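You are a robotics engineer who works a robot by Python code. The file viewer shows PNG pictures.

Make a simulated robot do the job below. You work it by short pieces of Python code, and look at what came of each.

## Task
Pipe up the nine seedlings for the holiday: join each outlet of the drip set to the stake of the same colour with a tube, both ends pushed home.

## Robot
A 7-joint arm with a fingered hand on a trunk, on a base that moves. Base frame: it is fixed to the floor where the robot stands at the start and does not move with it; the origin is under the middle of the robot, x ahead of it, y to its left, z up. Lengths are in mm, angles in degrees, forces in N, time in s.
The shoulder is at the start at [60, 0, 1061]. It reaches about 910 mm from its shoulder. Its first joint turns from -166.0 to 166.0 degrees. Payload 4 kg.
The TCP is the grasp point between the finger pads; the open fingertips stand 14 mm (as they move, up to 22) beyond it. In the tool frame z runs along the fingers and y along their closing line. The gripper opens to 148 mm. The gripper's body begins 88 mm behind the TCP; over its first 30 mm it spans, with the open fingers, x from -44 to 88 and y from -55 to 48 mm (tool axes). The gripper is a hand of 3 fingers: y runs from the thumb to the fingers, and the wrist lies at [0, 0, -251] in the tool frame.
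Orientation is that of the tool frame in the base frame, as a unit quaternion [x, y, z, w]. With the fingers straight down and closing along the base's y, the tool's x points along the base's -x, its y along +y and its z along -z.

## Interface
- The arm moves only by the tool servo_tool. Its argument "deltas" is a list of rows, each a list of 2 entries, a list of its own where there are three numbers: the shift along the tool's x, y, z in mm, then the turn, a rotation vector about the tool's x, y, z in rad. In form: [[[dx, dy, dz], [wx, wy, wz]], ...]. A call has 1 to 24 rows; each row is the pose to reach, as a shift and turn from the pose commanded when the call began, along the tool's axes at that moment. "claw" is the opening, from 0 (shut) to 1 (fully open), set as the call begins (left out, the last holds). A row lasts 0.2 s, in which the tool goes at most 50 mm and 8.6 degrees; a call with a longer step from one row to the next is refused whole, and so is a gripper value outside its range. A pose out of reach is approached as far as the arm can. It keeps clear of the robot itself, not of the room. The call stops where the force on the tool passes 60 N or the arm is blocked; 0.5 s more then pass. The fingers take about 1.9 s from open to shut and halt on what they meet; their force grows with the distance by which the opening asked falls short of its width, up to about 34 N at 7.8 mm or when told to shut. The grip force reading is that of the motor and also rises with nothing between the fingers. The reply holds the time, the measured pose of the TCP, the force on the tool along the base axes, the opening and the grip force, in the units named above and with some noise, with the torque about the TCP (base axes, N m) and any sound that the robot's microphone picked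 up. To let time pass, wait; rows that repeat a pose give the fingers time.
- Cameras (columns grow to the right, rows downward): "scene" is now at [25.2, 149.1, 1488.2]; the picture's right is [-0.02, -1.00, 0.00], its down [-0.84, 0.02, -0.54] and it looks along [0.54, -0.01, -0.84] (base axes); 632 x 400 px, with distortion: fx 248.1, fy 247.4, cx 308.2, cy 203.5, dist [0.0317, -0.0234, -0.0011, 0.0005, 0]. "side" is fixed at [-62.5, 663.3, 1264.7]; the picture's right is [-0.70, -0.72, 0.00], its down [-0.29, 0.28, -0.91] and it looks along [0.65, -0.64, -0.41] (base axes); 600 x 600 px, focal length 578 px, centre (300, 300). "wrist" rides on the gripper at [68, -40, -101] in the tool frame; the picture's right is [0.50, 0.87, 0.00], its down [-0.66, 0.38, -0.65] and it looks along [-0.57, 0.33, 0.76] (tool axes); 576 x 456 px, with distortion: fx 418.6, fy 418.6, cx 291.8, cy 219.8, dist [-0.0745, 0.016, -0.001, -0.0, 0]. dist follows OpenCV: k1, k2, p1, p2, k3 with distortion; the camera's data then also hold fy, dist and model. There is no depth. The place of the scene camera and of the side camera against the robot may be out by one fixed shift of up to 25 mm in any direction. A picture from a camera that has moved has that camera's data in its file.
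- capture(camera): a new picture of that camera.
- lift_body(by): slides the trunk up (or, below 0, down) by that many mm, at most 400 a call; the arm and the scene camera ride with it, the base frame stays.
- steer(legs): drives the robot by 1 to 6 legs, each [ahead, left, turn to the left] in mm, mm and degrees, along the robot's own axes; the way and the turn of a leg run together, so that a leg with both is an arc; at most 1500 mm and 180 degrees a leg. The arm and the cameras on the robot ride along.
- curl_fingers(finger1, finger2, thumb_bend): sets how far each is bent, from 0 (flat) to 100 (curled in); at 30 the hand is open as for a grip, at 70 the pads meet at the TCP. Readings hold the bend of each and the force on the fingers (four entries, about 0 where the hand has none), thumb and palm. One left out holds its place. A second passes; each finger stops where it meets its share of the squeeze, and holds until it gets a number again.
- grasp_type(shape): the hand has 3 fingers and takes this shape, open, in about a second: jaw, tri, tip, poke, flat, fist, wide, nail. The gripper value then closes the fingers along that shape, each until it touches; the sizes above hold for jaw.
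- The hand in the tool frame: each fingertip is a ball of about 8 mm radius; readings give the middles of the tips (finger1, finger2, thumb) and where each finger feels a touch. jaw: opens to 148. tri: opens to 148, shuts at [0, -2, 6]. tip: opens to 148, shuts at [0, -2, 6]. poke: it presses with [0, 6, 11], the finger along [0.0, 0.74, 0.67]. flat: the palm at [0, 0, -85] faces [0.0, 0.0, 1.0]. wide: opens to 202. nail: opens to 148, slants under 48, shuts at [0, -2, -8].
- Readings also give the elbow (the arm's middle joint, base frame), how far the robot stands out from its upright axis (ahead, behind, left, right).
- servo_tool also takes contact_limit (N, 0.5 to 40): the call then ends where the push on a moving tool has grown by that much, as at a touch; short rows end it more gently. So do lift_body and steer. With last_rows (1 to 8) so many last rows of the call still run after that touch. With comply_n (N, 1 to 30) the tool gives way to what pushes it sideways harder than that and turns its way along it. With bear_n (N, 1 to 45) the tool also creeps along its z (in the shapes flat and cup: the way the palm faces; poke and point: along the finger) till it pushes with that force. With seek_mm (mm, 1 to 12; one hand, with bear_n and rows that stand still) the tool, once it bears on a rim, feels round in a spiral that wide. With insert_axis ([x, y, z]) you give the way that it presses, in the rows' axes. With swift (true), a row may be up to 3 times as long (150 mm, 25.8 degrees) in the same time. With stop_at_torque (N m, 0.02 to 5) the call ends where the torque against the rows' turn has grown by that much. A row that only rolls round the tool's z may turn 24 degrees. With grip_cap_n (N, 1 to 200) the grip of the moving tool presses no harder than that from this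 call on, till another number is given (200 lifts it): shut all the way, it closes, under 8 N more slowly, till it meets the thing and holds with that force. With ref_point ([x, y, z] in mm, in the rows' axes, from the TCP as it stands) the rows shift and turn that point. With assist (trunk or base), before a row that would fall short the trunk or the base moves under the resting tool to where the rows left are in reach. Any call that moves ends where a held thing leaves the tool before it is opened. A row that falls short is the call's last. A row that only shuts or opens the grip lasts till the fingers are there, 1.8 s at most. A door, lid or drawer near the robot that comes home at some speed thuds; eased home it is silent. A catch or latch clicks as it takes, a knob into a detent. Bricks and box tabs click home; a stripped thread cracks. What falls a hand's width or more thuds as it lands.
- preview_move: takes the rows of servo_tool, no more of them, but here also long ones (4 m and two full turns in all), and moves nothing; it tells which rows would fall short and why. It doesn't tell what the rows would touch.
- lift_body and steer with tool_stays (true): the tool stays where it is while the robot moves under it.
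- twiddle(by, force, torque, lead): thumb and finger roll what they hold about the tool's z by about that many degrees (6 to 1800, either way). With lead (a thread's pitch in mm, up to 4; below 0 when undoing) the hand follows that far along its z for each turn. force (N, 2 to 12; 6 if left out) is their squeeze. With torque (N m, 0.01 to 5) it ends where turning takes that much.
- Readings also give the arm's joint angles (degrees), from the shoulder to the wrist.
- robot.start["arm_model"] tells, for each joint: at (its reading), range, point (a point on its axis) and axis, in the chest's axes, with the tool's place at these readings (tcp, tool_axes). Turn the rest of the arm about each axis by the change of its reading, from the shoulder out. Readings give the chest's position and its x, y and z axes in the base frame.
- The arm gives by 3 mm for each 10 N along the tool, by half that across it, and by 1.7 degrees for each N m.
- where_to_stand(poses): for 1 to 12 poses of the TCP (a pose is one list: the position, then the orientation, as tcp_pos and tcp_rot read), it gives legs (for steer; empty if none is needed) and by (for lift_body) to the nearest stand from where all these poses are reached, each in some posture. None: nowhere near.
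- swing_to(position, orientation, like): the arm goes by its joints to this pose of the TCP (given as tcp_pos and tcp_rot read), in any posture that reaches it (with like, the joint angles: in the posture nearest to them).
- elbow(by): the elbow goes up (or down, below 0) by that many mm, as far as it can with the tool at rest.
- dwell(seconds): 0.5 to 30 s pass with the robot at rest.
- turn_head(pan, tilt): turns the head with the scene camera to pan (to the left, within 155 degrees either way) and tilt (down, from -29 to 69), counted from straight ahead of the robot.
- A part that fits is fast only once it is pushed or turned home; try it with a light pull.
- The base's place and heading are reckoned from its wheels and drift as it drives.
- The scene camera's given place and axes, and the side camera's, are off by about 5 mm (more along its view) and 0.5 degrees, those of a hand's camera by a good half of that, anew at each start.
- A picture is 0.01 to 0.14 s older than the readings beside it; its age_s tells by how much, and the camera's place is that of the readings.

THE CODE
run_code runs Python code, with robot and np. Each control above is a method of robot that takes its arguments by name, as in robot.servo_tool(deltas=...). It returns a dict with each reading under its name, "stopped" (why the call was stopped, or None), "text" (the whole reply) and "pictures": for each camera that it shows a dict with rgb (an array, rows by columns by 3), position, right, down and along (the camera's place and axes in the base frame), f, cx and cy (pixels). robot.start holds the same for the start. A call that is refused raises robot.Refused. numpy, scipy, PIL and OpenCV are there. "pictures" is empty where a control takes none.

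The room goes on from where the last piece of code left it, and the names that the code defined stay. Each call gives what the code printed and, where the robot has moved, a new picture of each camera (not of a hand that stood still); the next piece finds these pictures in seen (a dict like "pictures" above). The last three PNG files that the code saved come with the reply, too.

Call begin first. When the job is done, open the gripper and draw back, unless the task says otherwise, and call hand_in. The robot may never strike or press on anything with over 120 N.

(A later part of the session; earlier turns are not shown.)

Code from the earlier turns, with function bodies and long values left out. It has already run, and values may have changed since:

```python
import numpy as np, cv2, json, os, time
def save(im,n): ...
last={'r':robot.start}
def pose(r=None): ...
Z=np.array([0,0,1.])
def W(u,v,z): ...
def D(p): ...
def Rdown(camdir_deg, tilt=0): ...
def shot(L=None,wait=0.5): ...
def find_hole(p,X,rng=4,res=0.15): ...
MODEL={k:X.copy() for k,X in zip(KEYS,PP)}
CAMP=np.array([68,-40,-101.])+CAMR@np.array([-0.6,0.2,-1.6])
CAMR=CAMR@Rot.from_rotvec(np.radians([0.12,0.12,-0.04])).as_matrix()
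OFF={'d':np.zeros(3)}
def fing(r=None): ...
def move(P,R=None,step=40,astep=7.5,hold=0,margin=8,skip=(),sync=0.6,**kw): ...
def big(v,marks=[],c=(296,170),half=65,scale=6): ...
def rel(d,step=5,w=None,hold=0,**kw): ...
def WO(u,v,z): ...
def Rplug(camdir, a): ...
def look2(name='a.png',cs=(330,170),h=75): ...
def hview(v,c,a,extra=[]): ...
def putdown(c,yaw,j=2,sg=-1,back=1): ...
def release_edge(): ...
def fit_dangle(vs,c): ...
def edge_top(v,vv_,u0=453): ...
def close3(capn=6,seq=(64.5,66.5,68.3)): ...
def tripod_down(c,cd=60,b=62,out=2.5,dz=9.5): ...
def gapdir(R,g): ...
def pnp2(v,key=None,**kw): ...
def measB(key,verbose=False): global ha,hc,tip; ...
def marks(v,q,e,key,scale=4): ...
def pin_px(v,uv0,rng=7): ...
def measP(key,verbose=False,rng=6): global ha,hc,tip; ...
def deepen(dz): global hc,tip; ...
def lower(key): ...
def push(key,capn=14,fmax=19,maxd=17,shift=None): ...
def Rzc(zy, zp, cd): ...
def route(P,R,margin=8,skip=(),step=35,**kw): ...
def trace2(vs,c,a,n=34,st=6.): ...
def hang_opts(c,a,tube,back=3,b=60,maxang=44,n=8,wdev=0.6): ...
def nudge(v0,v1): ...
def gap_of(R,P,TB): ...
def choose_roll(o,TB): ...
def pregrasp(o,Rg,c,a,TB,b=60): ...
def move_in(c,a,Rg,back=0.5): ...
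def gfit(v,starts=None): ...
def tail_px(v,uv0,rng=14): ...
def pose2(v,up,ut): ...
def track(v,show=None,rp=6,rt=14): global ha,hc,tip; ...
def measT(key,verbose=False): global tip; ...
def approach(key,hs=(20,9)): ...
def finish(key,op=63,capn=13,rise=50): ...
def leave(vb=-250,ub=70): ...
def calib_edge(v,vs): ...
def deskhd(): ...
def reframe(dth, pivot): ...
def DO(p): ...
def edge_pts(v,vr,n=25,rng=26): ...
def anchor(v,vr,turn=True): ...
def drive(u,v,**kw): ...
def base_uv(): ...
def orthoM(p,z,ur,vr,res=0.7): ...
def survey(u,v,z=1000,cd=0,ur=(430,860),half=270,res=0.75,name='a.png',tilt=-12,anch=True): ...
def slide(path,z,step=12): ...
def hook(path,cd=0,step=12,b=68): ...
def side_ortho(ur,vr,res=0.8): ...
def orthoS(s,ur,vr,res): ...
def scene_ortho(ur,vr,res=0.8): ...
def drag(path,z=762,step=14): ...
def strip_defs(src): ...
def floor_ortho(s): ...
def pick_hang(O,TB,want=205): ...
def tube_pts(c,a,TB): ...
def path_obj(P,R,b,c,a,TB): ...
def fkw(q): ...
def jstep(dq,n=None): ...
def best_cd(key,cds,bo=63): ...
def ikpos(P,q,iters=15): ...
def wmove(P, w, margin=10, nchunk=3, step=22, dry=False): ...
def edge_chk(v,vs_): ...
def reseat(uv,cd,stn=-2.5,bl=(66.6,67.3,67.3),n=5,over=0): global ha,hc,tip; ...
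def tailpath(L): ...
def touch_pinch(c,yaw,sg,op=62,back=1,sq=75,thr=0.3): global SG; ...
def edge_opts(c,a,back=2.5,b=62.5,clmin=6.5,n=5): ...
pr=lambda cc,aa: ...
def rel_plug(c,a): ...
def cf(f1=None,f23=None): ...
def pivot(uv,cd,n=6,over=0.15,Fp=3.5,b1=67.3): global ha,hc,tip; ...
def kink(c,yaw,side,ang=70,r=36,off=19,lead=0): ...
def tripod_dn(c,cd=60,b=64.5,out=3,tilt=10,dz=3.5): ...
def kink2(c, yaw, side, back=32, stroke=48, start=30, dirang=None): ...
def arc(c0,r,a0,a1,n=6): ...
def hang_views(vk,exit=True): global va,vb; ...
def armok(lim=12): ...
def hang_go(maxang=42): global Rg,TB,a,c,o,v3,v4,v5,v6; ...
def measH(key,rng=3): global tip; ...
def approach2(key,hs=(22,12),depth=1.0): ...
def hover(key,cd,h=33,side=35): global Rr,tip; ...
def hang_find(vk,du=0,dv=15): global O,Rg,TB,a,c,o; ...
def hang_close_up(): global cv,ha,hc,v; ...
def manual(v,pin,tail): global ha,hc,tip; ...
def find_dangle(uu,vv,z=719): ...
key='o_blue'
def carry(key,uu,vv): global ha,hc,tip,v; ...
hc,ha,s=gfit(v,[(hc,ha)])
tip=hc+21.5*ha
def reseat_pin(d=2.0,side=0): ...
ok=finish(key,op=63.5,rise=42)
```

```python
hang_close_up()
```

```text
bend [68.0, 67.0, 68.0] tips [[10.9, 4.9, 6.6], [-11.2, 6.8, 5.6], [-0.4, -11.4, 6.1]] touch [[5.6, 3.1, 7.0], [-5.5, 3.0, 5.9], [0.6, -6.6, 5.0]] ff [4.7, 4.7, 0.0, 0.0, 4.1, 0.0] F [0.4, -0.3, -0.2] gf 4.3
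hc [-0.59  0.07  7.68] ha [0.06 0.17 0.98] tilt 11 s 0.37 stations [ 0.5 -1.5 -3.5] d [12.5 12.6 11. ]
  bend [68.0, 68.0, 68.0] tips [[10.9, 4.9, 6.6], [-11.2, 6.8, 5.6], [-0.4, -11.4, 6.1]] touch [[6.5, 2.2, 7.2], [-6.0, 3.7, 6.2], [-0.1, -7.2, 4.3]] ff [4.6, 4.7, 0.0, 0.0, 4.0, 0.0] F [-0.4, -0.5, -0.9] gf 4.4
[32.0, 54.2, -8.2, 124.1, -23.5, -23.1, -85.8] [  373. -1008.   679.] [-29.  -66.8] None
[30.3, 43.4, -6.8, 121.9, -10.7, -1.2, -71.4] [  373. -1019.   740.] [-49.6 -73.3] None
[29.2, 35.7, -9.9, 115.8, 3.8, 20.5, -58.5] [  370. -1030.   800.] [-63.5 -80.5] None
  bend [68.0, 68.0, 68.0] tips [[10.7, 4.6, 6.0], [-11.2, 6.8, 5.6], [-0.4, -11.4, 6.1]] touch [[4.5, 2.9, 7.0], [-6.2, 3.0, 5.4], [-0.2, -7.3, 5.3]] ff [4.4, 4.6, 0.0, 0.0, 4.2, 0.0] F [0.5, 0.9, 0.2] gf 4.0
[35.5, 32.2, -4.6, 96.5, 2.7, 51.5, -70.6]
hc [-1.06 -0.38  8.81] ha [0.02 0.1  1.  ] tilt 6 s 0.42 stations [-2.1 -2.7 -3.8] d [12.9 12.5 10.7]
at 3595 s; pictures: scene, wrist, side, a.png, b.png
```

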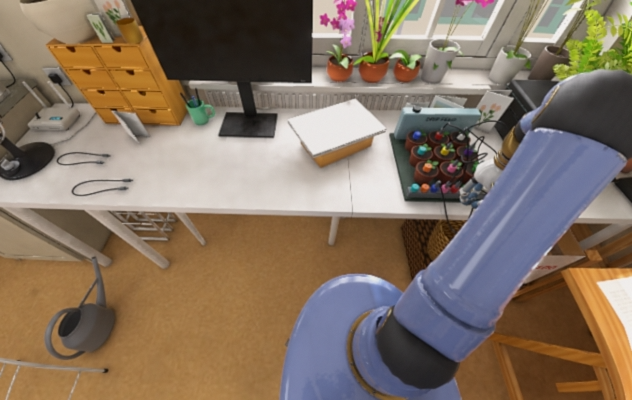

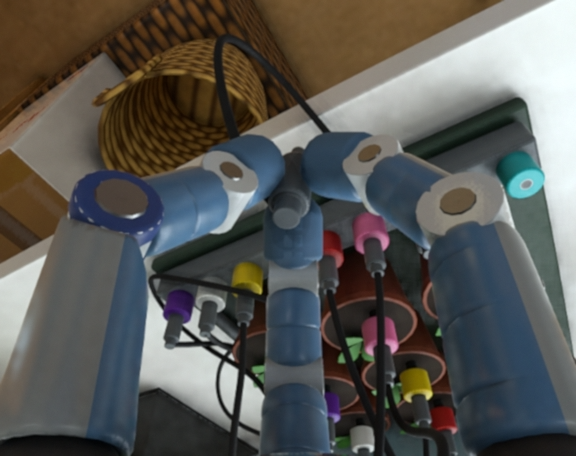

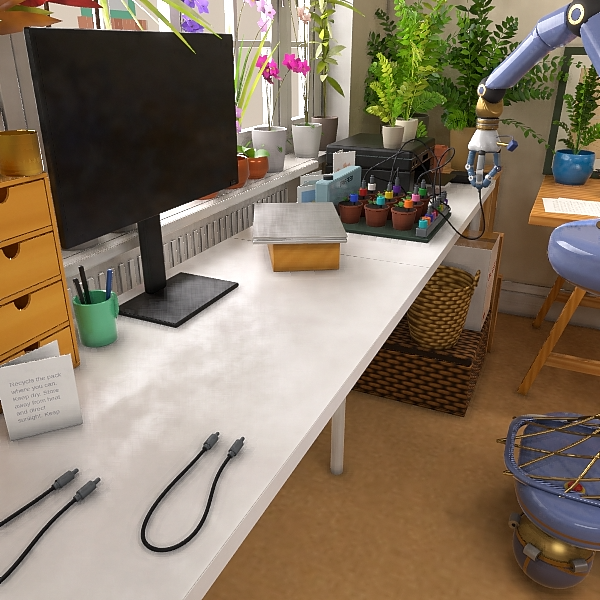

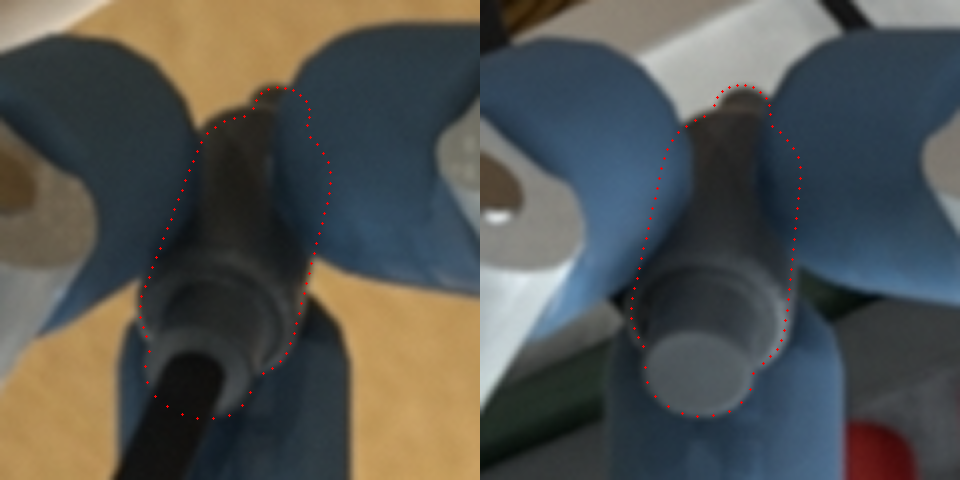

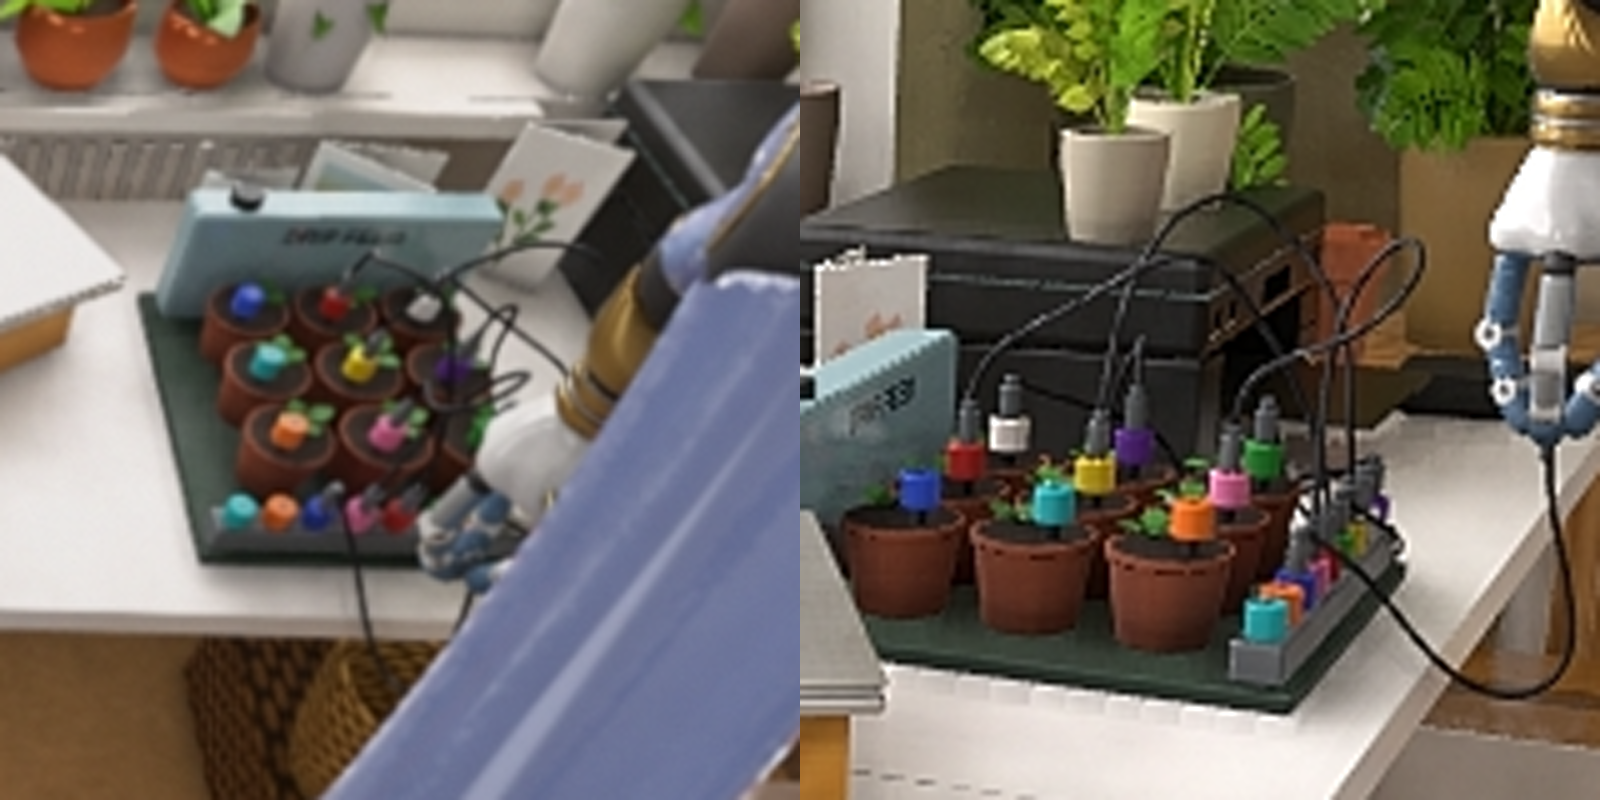

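```python
key='s_blue'
move(WO(430,-1030,980),Rdown(-20),step=20)
drive(40,-800,tool_stays=True)
for (u_,v_,z_,cd_) in [(470,-1000,1090,-20),(590,-1020,1125,-40)]:
    route(WO(u_,v_,z_),Rplug(cd_,ha),step=18);print(last['r']['contact_force'],last['r']['finger forces'])
drive(125,-850,tool_stays=True);fing();print(base_uv(),DO(pose()[0]),last['r']['joint angles'])
look2('b.png');tip=hc+21.5*ha;best_cd(key,range(-120,1,20),bo=61)
```

```text
base [  88.89 -783.47] 16.8 None
[-0.2, -0.3, -0.2] [4.4, 4.8, 0.0, 0.1, 4.1, 0.0]
[-1.0, 0.4, -0.7] [5.5, 5.7, 0.1, 0.0, 5.1, 0.1]
base [ 167.84 -829.69] 16.4 None
  bend [68.0, 67.0, 68.0] tips [[10.4, 5.3, 5.9], [-10.6, 7.0, 6.2], [-0.4, -11.4, 6.1]] touch [[5.0, 3.5, 6.2], [-5.5, 2.9, 6.2], [-0.5, -7.6, 6.0]] ff [4.9, 5.0, 0.1, 0.0, 4.6, 0.0] F [0.3, 0.8, -1.2] gf 4.0
[ 121.85 -845.39] [  588.49 -1020.7   1126.7 ] [19.8, 16.3, -1.6, 79.4, -4.1, 87.6, -40.6]
-120 [(10.8, 'tank', 'f0_0'), (29.7, 'pots', 'f0_2')] (7.2, 'tank', 'f0_0') [14.  7. 72. 42.] 0.0
-100 [(12.5, 'tank', 'f0_0'), (29.7, 'pots', 'f0_2')] (9.0, 'tank', 'f0_0') [14.  4. 74. 24.] 0.0
-80 [(19.5, 'tank', 'f0_0'), (29.7, 'pots', 'f0_2')] (16.4, 'tank', 'f0_0') [13.  1. 74.  6.] 0.0
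-60 [(29.7, 'pots', 'f0_2'), (31.2, 'tank', 'f0_0')] (28.9, 'pots', 'f0_2') [ 13.  -2.  73. -13.] 0.0
-40 [(21.2, 'tank', 'f1_0'), (29.7, 'pots', 'f0_2')] (18.3, 'tank', 'f1_0') [ 13.  -4.  70. -31.] 0.0
-20 [(15.5, 'tank', 'f1_0'), (29.7, 'pots', 'f0_2')] (12.1, 'tank', 'f1_0') [ 13.  -7.  67. -49.] 0.0
0 [(14.7, 'tank', 'f1_0'), (29.7, 'pots', 'f0_2')] (11.2, 'tank', 'f1_0') [ 13.  -9.  63. -68.] 0.0
at 3606 s; pictures: scene, wrist, side, b.png
```

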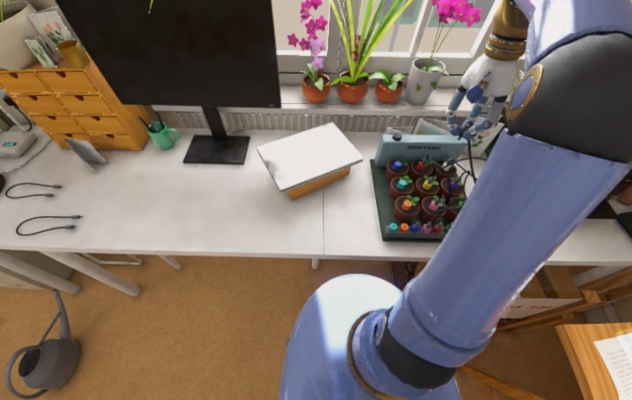

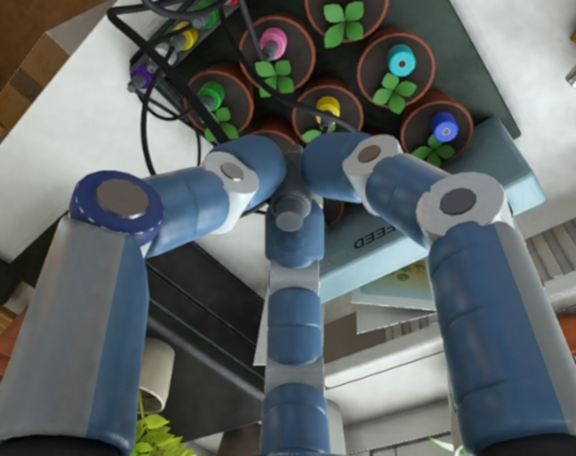

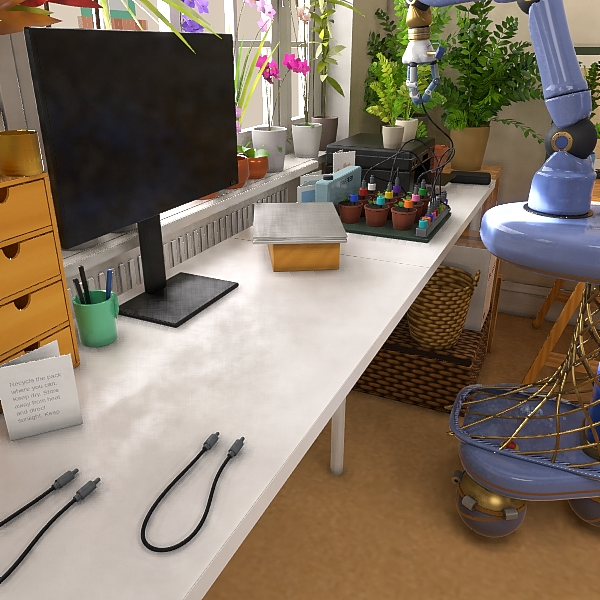

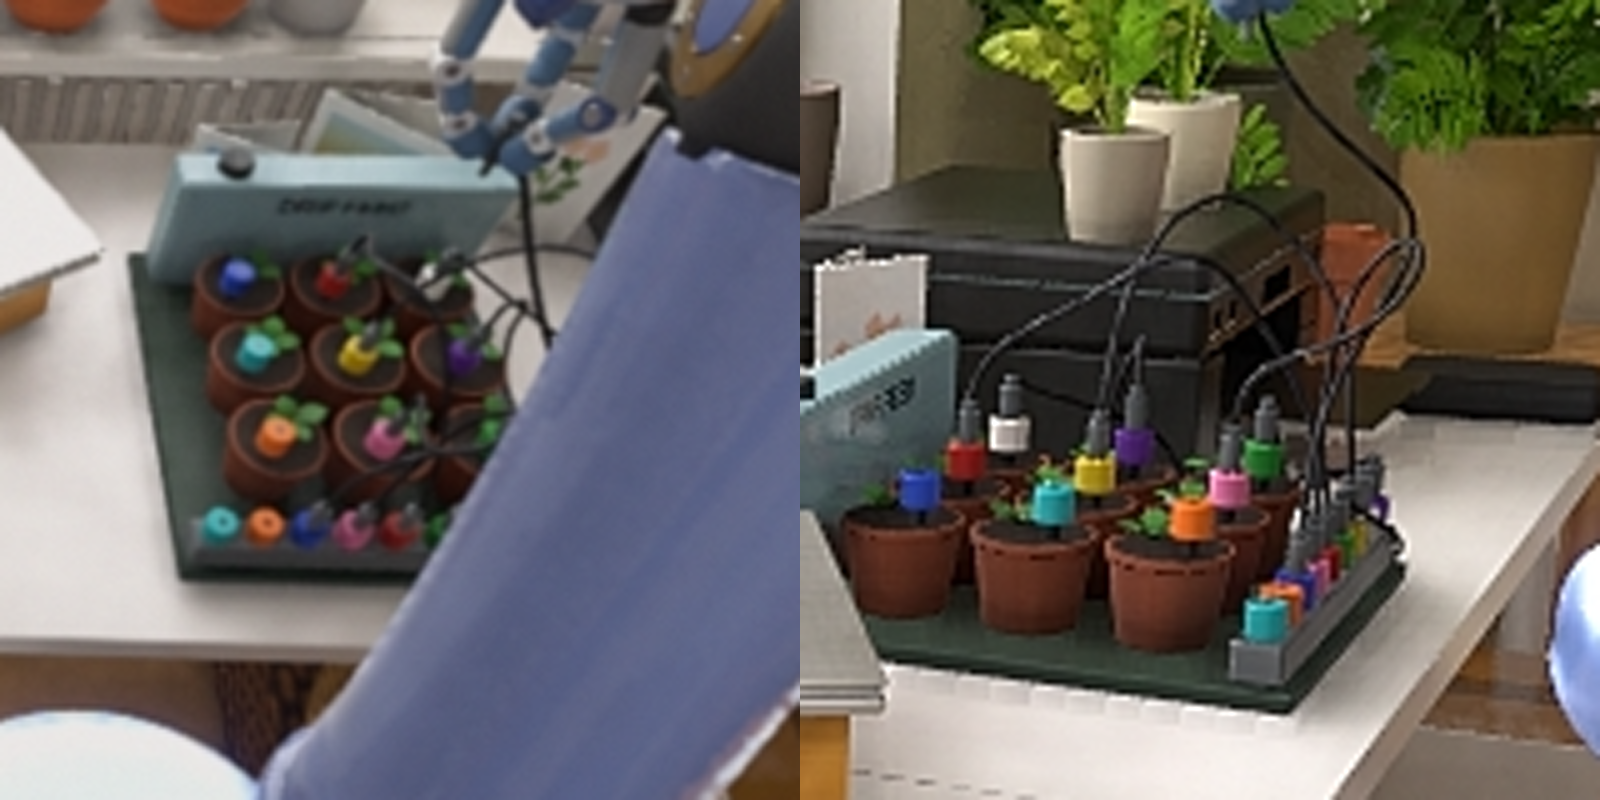

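```python
from PIL import Image
for c in ['scene','side','wrist']:
    r=robot.capture(camera=c); Image.fromarray(r['pictures'][c]['rgb']).save(c+'.png')
```

```text
at 3606 s; pictures: scene.png, side.png, wrist.png
```

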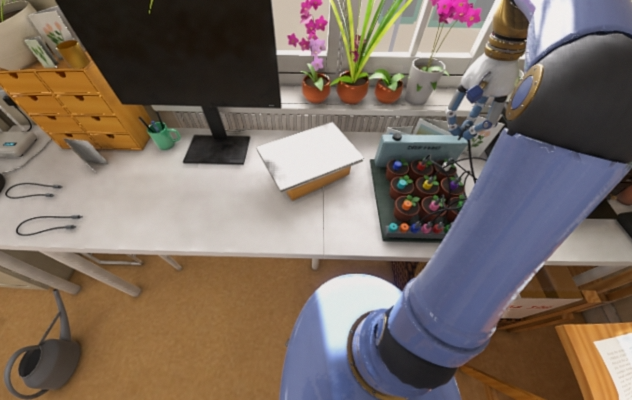

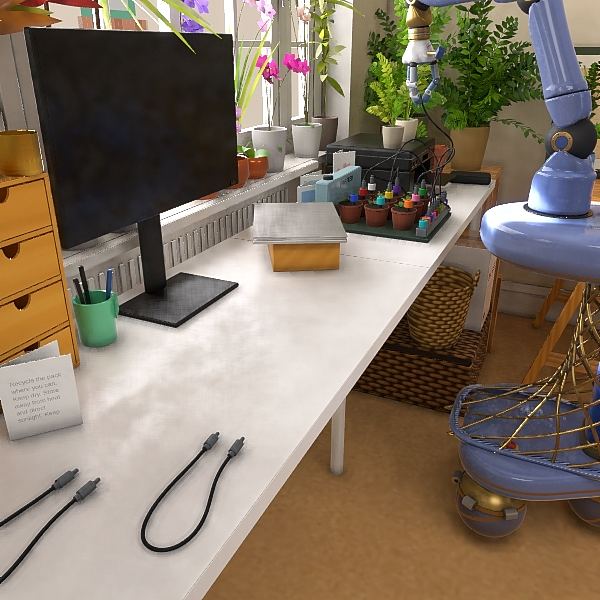

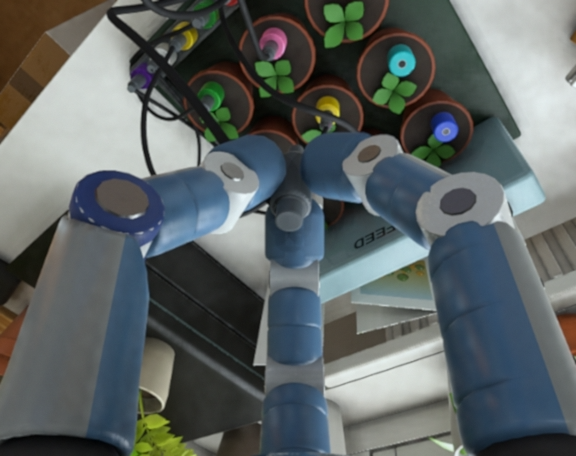

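```python
def F(): 
    r=last['r'];return np.round(D(np.array(r['contact_force'])),1)
move(WO(650,-1020,1105),Rplug(-48,ha),step=12,contact_limit=4);print(last['r']['stopped'],F(),DO(pose()[0]));fing()
move(WO(700,-1020,1070),Rplug(-55,ha),step=12,contact_limit=4);print(last['r']['stopped'],F(),DO(pose()[0]));fing()
look2('b.png')
```

```text
None [-1.3 -1.   0.6] [  649.76 -1019.83  1104.1 ]
  bend [68.0, 67.0, 68.0] tips [[10.4, 5.3, 5.9], [-10.6, 7.0, 6.2], [-0.4, -11.4, 6.1]] touch [[5.7, 2.7, 6.9], [-6.3, 2.5, 6.0], [0.1, -5.4, 6.2]] ff [5.0, 5.0, 0.0, 0.0, 4.6, 0.1] F [-1.0, -1.3, 0.6] gf 3.9
None [ 0.2  0.2 -0.2] [  700.54 -1019.57  1069.5 ]
  bend [68.0, 67.0, 68.0] tips [[10.4, 5.3, 5.9], [-10.6, 7.0, 6.2], [-0.4, -11.4, 6.1]] touch [[5.4, 3.0, 7.7], [-6.0, 2.7, 5.7], [0.2, -5.7, 5.3]] ff [4.8, 5.0, 0.0, 0.0, 4.4, 0.1] F [0.1, 0.2, -0.2] gf 4.0
at 3612 s; pictures: scene, wrist, side, b.png
```

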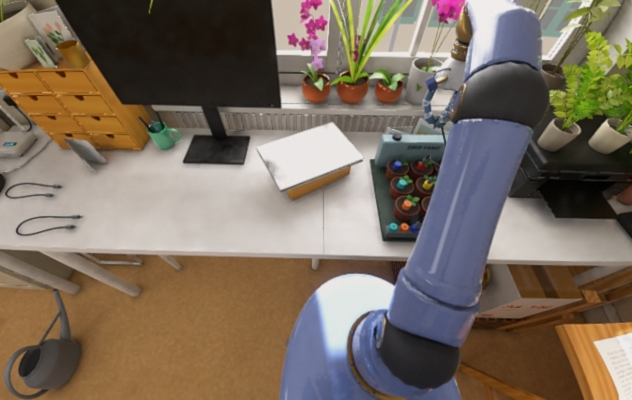

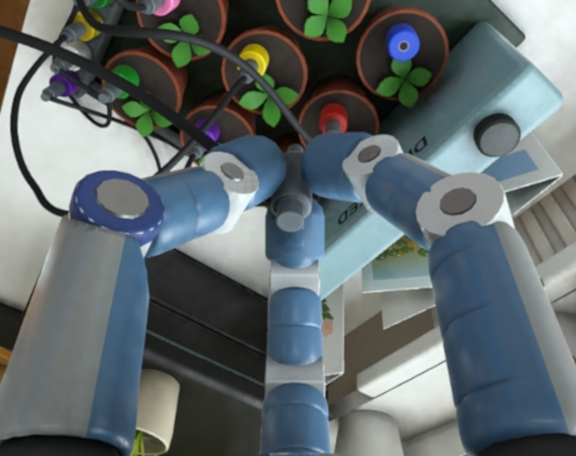

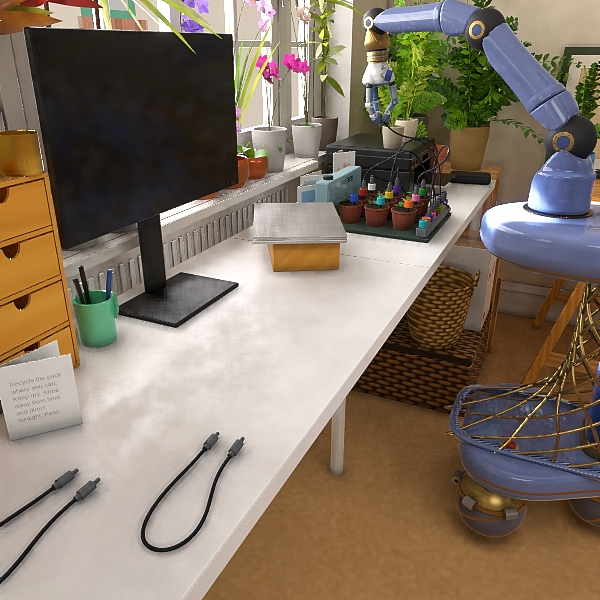

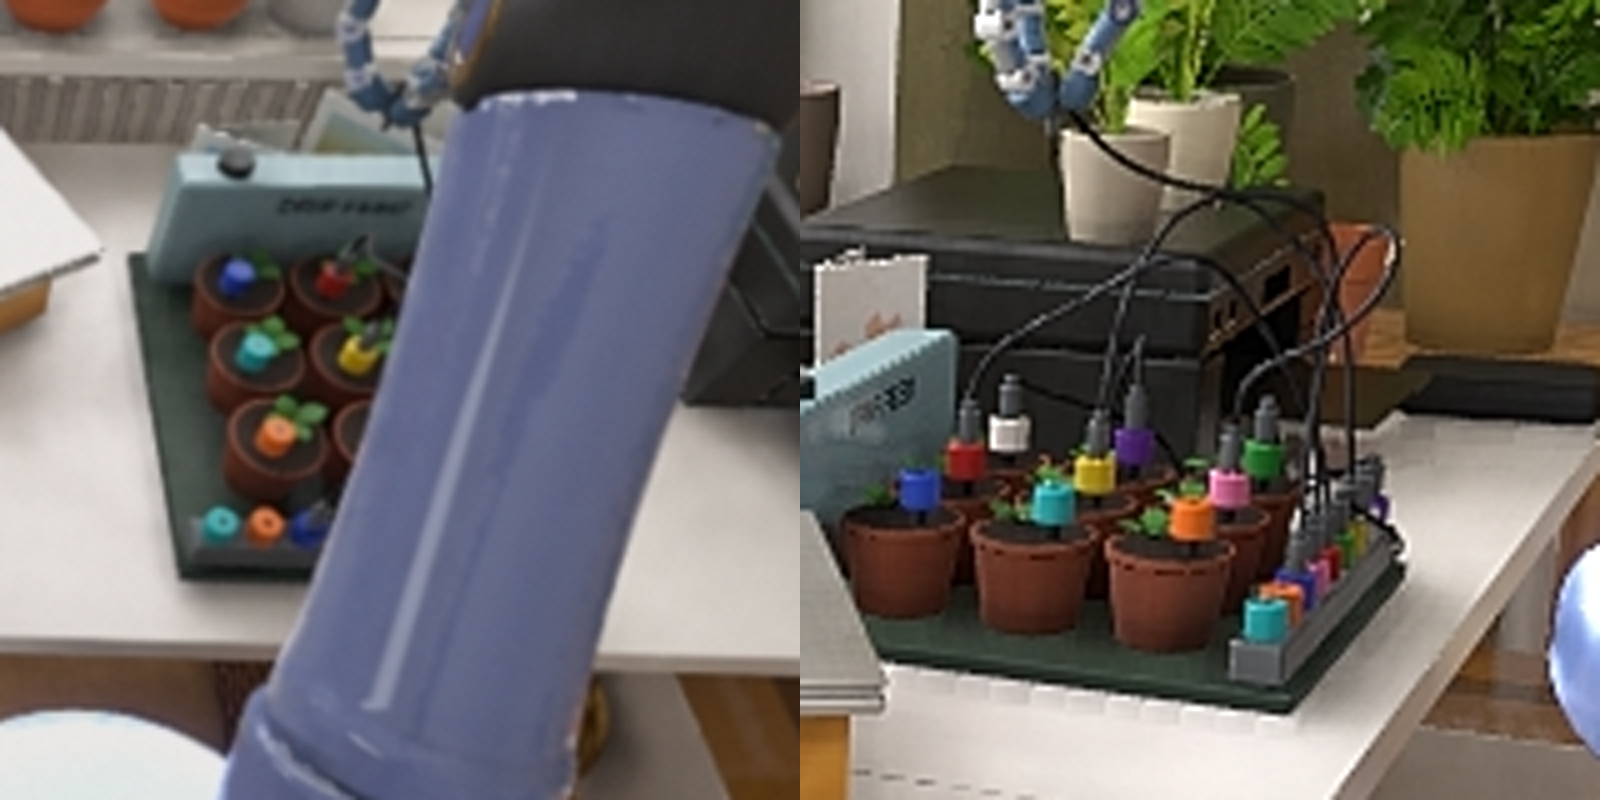

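```python
route(WO(755,-1005,1000),Rplug(-60,ha),step=12,contact_limit=4);print(last['r']['stopped'],F(),DO(pose()[0]));fing()
route(WO(760,-1000,925),Rplug(-60,ha),step=12,contact_limit=4);print(last['r']['stopped'],F(),DO(pose()[0]));fing()
v=shot(wait=1)
Xn,s=find_hole(v,MODEL[key]+OFF['d'],12);print(key,D(Xn-MODEL[key]),s,D(OFF['d']))
hc2,ha2,s=gfit(v,[(hc,ha)]);save(hview(v,hc2,ha2),'a.png')
look2('b.png')
```

```text
None [0.2 0.1 0.3] [  754.19 -1006.18   999.6 ]
  bend [68.0, 67.0, 68.0] tips [[10.4, 5.3, 5.9], [-10.6, 7.0, 6.2], [-0.4, -11.4, 6.1]] touch [[4.5, 2.8, 7.6], [-6.3, 3.0, 6.4], [0.2, -6.2, 5.8]] ff [4.7, 5.1, 0.0, 0.1, 4.6, 0.1] F [0.2, 0.2, 0.3] gf 4.1
None [ 0.1  0.3 -0.6] [ 759.08 -998.65  926.3 ]
  bend [68.0, 67.0, 68.0] tips [[10.4, 5.3, 5.9], [-10.6, 7.0, 6.2], [-0.4, -11.4, 6.1]] touch [[5.8, 3.7, 6.8], [-5.7, 3.6, 5.8], [-0.8, -6.0, 6.0]] ff [4.7, 5.2, 0.0, 0.0, 4.8, 0.0] F [0.0, 0.3, -0.6] gf 3.9
s_blue [45.68 10.3   0.  ] 358.16052 [45.98 15.7   0.  ]
hc [-0.79  0.16 10.59] ha [-0.01  0.01  1.  ] tilt 1 s 0.32 stations [-4.7 -4.3 -4.6] d [12.3 12.  11.5]
at 3621 s; pictures: scene, wrist, side, a.png, b.png
```

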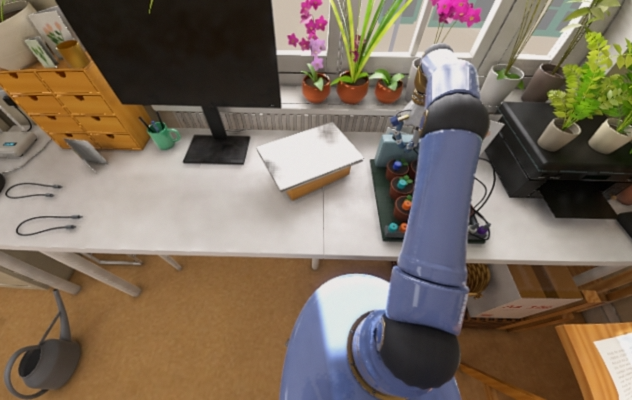

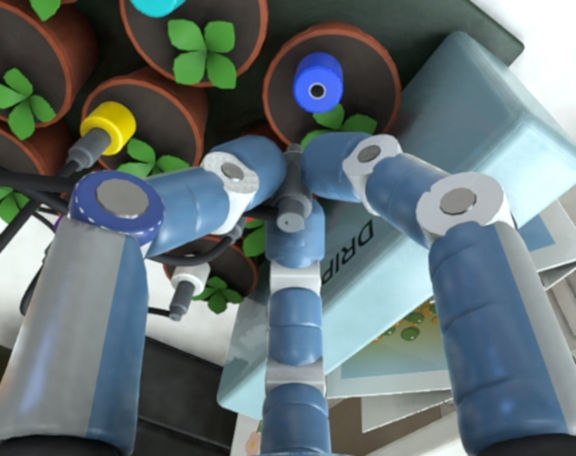

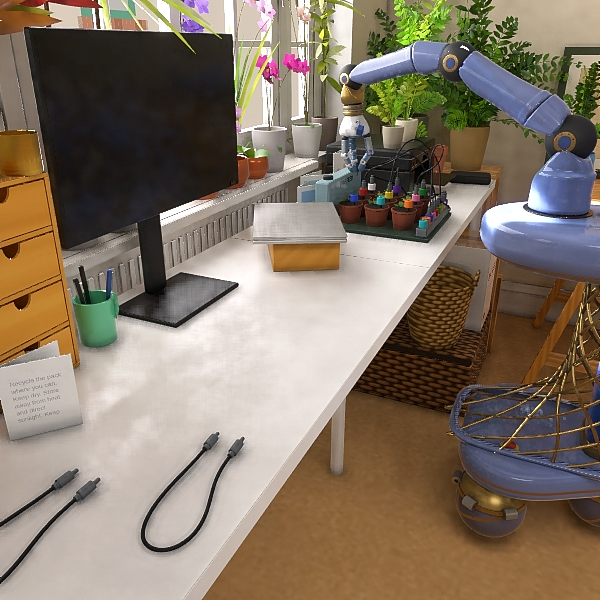

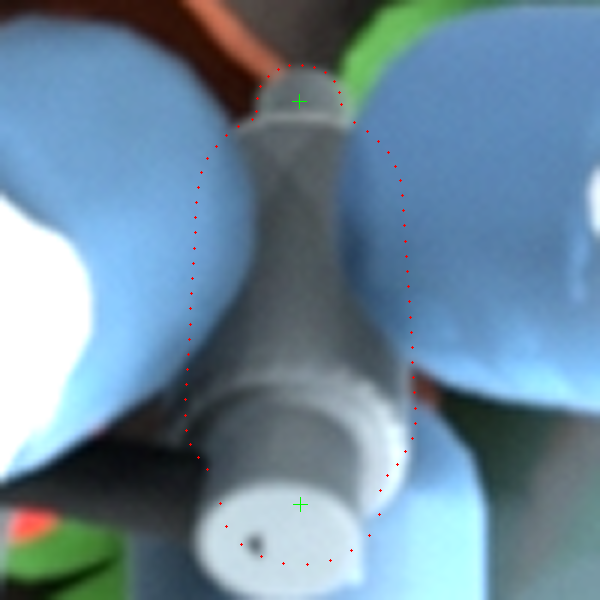

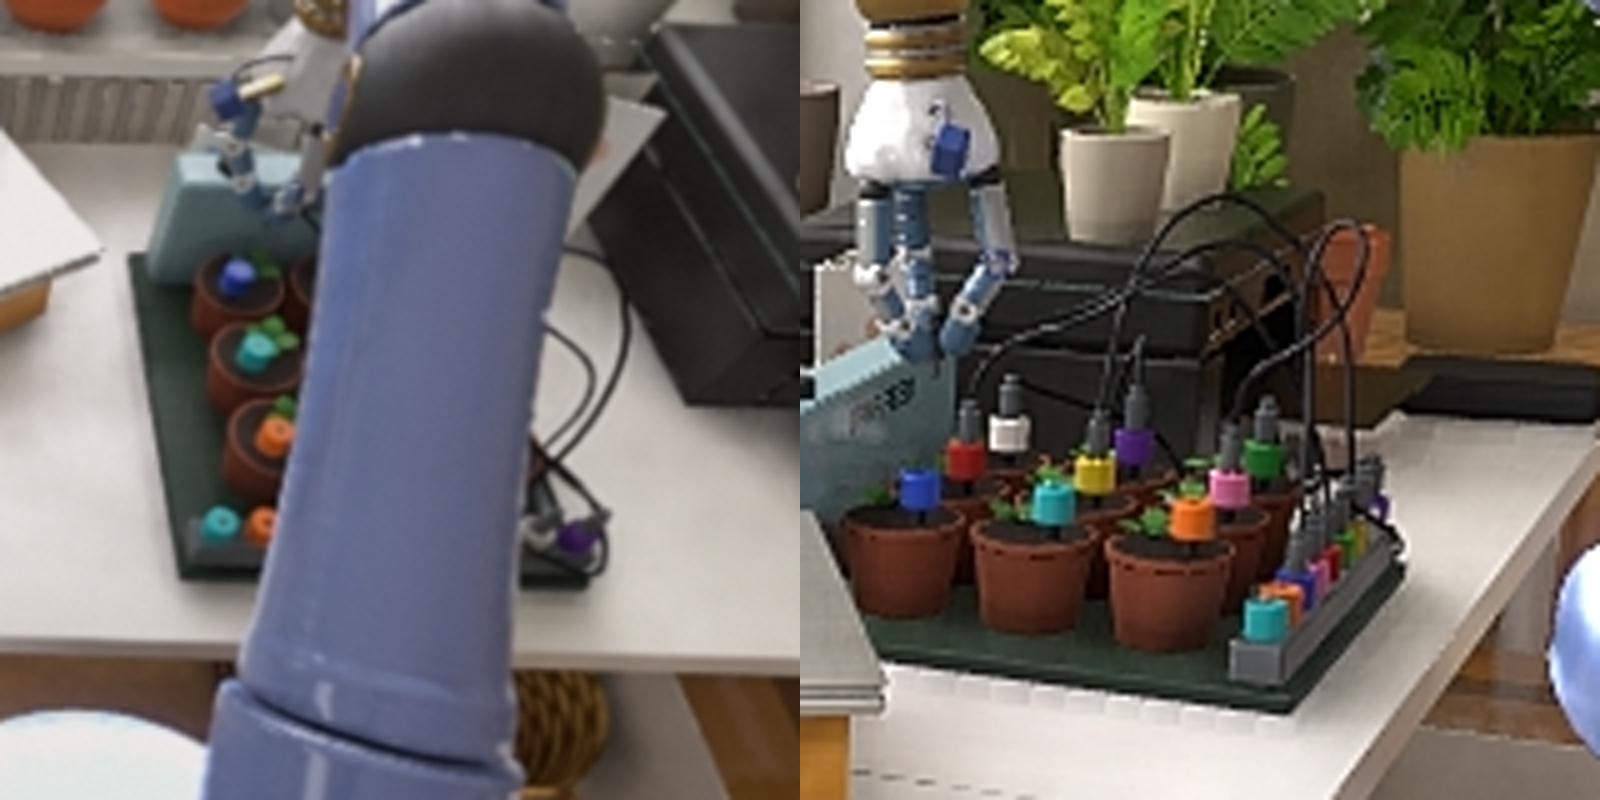

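```python
OFF['d']=np.r_[(Xn-MODEL[key])[:2],0]
hc,ha=hc2,ha2
manual(v,(301,103),(278,541))
im1=hview(v,hc,ha)
best_cd(key,range(-90,-30,6))
save(im1,'a.png')
```

```text
[-1.02 -0.35  8.64] [0.05 0.01 1.  ] [12.86 11.99 11.05]
-90 [(18.3, 'tank', 'f0_0'), (29.7, 'pots', 'f0_2')] (15.9, 'tank', 'f0_0') [12.  0. 65. 16.] 0.0
-84 [(20.9, 'tank', 'f0_0'), (29.7, 'pots', 'f0_2')] (18.7, 'tank', 'f0_0') [12. -0. 65. 10.] 0.0
-78 [(24.0, 'tank', 'f0_0'), (29.7, 'pots', 'f0_2')] (21.9, 'tank', 'f0_0') [12. -1. 64.  5.] 0.0
-72 [(27.4, 'tank', 'f0_0'), (29.7, 'pots', 'f0_2')] (25.6, 'tank', 'f0_0') [13. -1. 64. -1.] 0.0
-66 [(29.7, 'pots', 'f0_2'), (31.2, 'tank', 'f0_0')] (29.3, 'pots', 'f0_2') [13. -2. 63. -7.] 0.0
-60 [(29.7, 'pots', 'f0_2'), (35.3, 'tank', 'f0_0')] (29.3, 'pots', 'f0_2') [ 13.  -2.  63. -12.] 0.0
-54 [(29.7, 'pots', 'f0_2'), (32.9, 'tank', 'f1_0')] (29.3, 'pots', 'f0_2') [ 13.  -3.  62. -18.] 0.0
-48 [(29.7, 'pots', 'f0_2'), (29.8, 'tank', 'f1_0')] (28.2, 'tank', 'f1_0') [ 13.  -3.  61. -24.] 0.0
-42 [(27.1, 'tank', 'f1_0'), (29.7, 'pots', 'f0_2')] (25.3, 'tank', 'f1_0') [ 14.  -3.  61. -30.] 0.0
-36 [(24.8, 'tank', 'f1_0'), (29.7, 'pots', 'f0_2')] (22.8, 'tank', 'f1_0') [ 14.  -4.  60. -36.] 0.0
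at 3621 s; pictures: a.png
```

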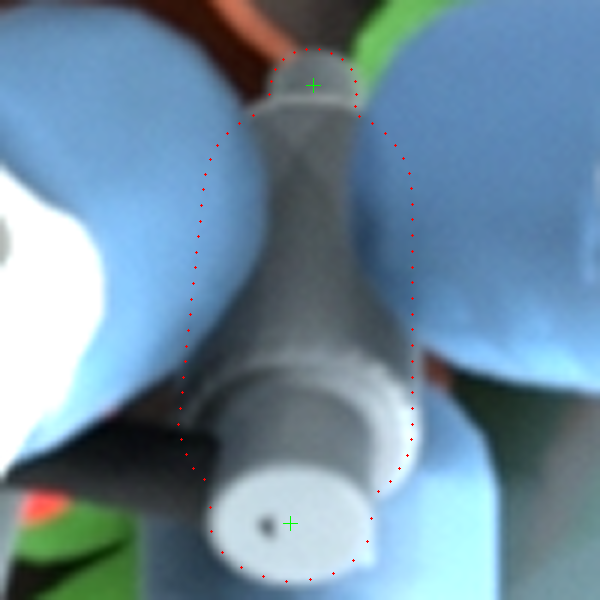

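```python
hover(key,-60,h=33,side=0)
approach2(key)
```

```text
[-0.5, -0.5, 0.5]
  pin-hole [ 2.02 -0.98 32.91] tilt [0.2 0.1] hole 406 pin 0.49 [-0.15, -0.34, 0.16]
  pin-hole [-0.61 -0.22 24.37] tilt [-0.2  0. ] hole 382 pin 0.44 [-0.44, 0.21, 0.48]
  pin-hole [ 0.17  0.26 10.16] tilt [0.2 0.1] hole 342 pin 0.2 [0.05, 0.57, 0.34]
e [-1.    0.91  4.26] want [-1.22  2.34  4.  ]
ray None -0.5
depth -1.8 None [0.55, -0.57, 3.27]
  bend [68.0, 67.0, 68.0] tips [[10.4, 5.3, 5.9], [-10.6, 7.0, 6.2], [0.3, -10.9, 6.6]] touch [[4.9, 2.5, 5.7], [-7.1, 2.7, 6.3], [0.2, -6.1, 6.8]] ff [6.2, 6.8, 0.0, 0.1, 5.9, 0.0] F [-0.1, -0.9, 3.8] gf 6.1
at 3631 s; pictures: scene, wrist, side, a.png
```

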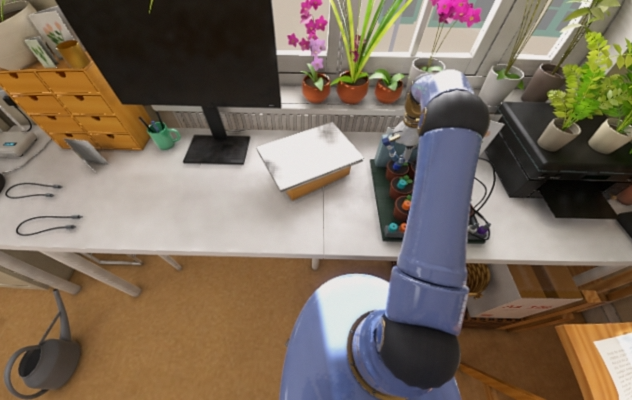

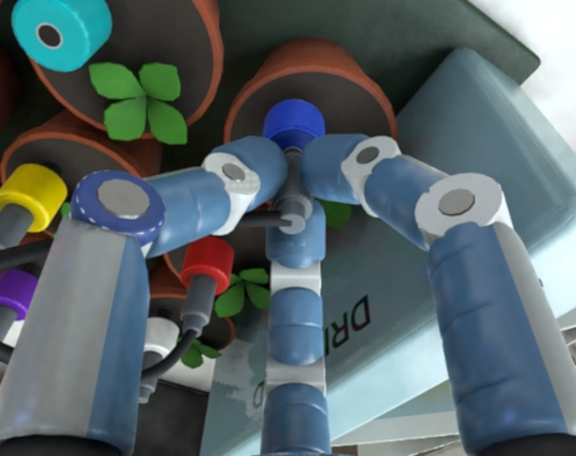

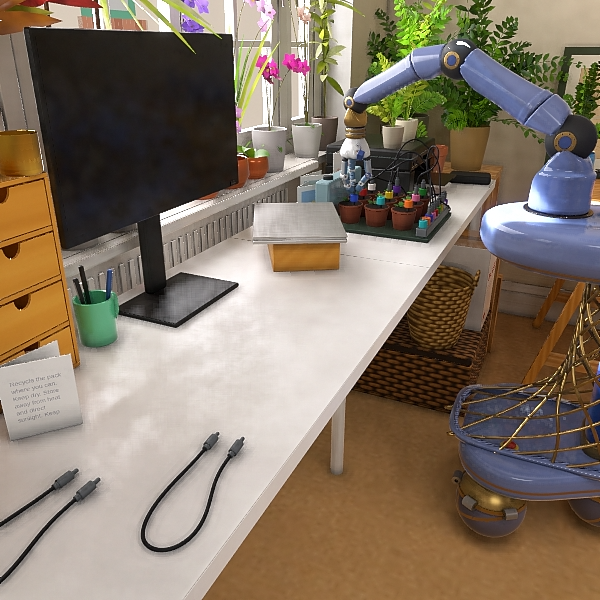

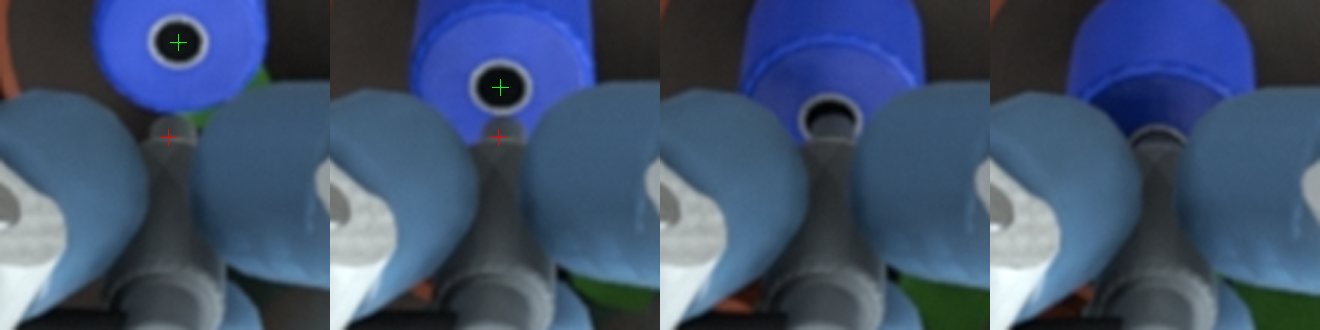

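```python
finish(key,op=62,rise=30)
```

```text
2.0 dz 2.2 F [0.5 0.2 2.8] [12.4, 13.4] 12.7 [69.0, 68.0, 68.0]  
3.5 dz 2.8 F [ 0.1 -0.4  4.8] [12.4, 13.3] 12.9 [69.0, 68.0, 68.0]  
5.0 dz 4.9 F [-0.3 -0.3  6.7] [12.7, 13.6] 13.3 [69.0, 68.0, 68.0]  
6.5 dz 4.5 F [-0.  -0.   8.5] [12.8, 13.8] 13.4 [69.0, 68.0, 68.0]  
8.0 dz 7.0 F [-0.  -1.2  8.2] [12.8, 14.4] 13.4 [69.0, 68.0, 68.0]  
  >> ['heard: snap']
9.5 dz 9.3 F [ 0.4 -0.6  7.5] [12.9, 14.3] 13.3 [69.0, 68.0, 68.0] SNAP 
11.0 dz 10.2 F [ 0.  -0.6  9.8] [13.2, 14.2] 13.5 [69.0, 68.0, 68.0] SNAP 
12.5 dz 10.5 F [-0.  -0.3 13.1] [13.7, 14.3] 14.1 [69.0, 68.0, 68.0] SNAP 
14.0 dz 10.6 F [-2.6  1.3 15.5] [14.1, 14.2] 16.3 [69.0, 68.0, 68.0] SNAP 
F [-0.23, 2.28, 1.44]
rise None
at 3650 s; pictures: scene, wrist, side, a.png
```

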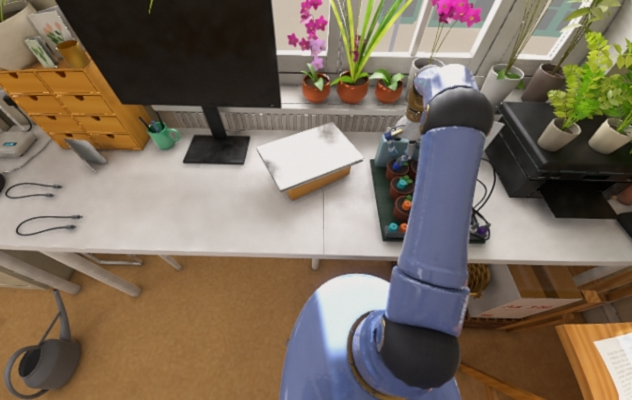

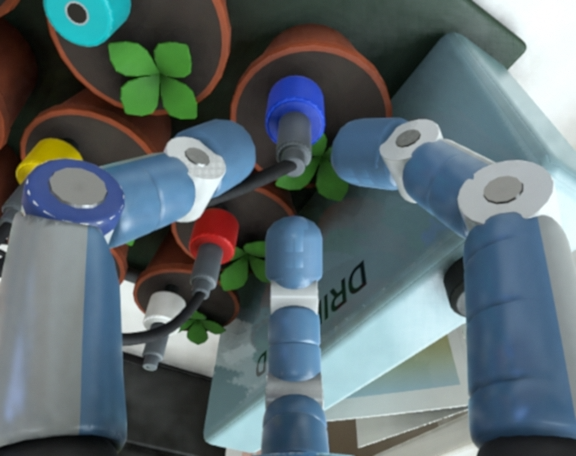

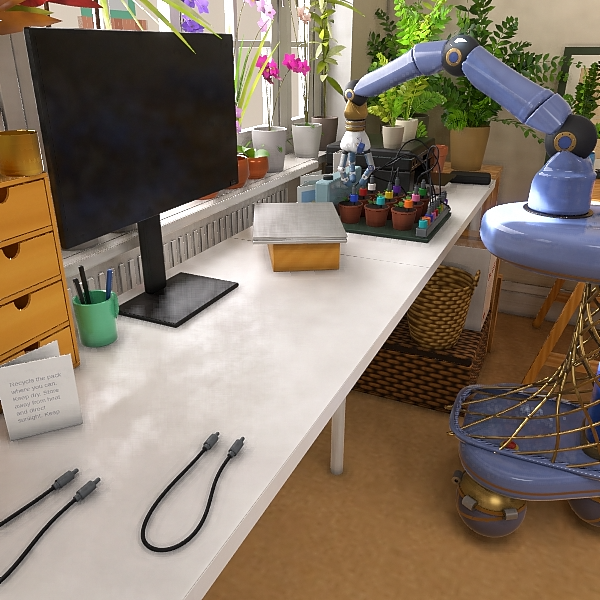

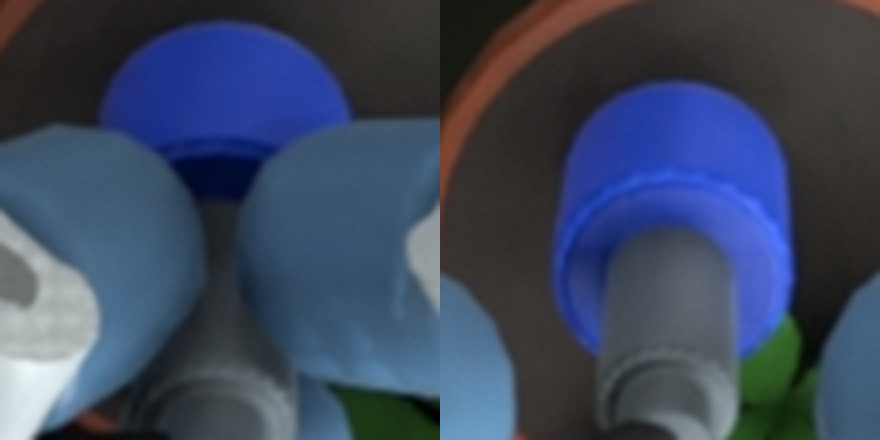

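```python
r=rel(W(0,12,40),step=6,contact_limit=3);print(r['stopped'],F())
r=rel(W(-5,30,60),step=8,contact_limit=3);print(r['stopped'],F(),DO(pose()[0]))
v=shot(wait=0.5);look2('b.png')
```

```text
None [-0.   0.3  0.2]
None [0.3 0.  0. ] [ 756.95 -947.95  987.7 ]
at 3655 s; pictures: scene, wrist, side, b.png
```

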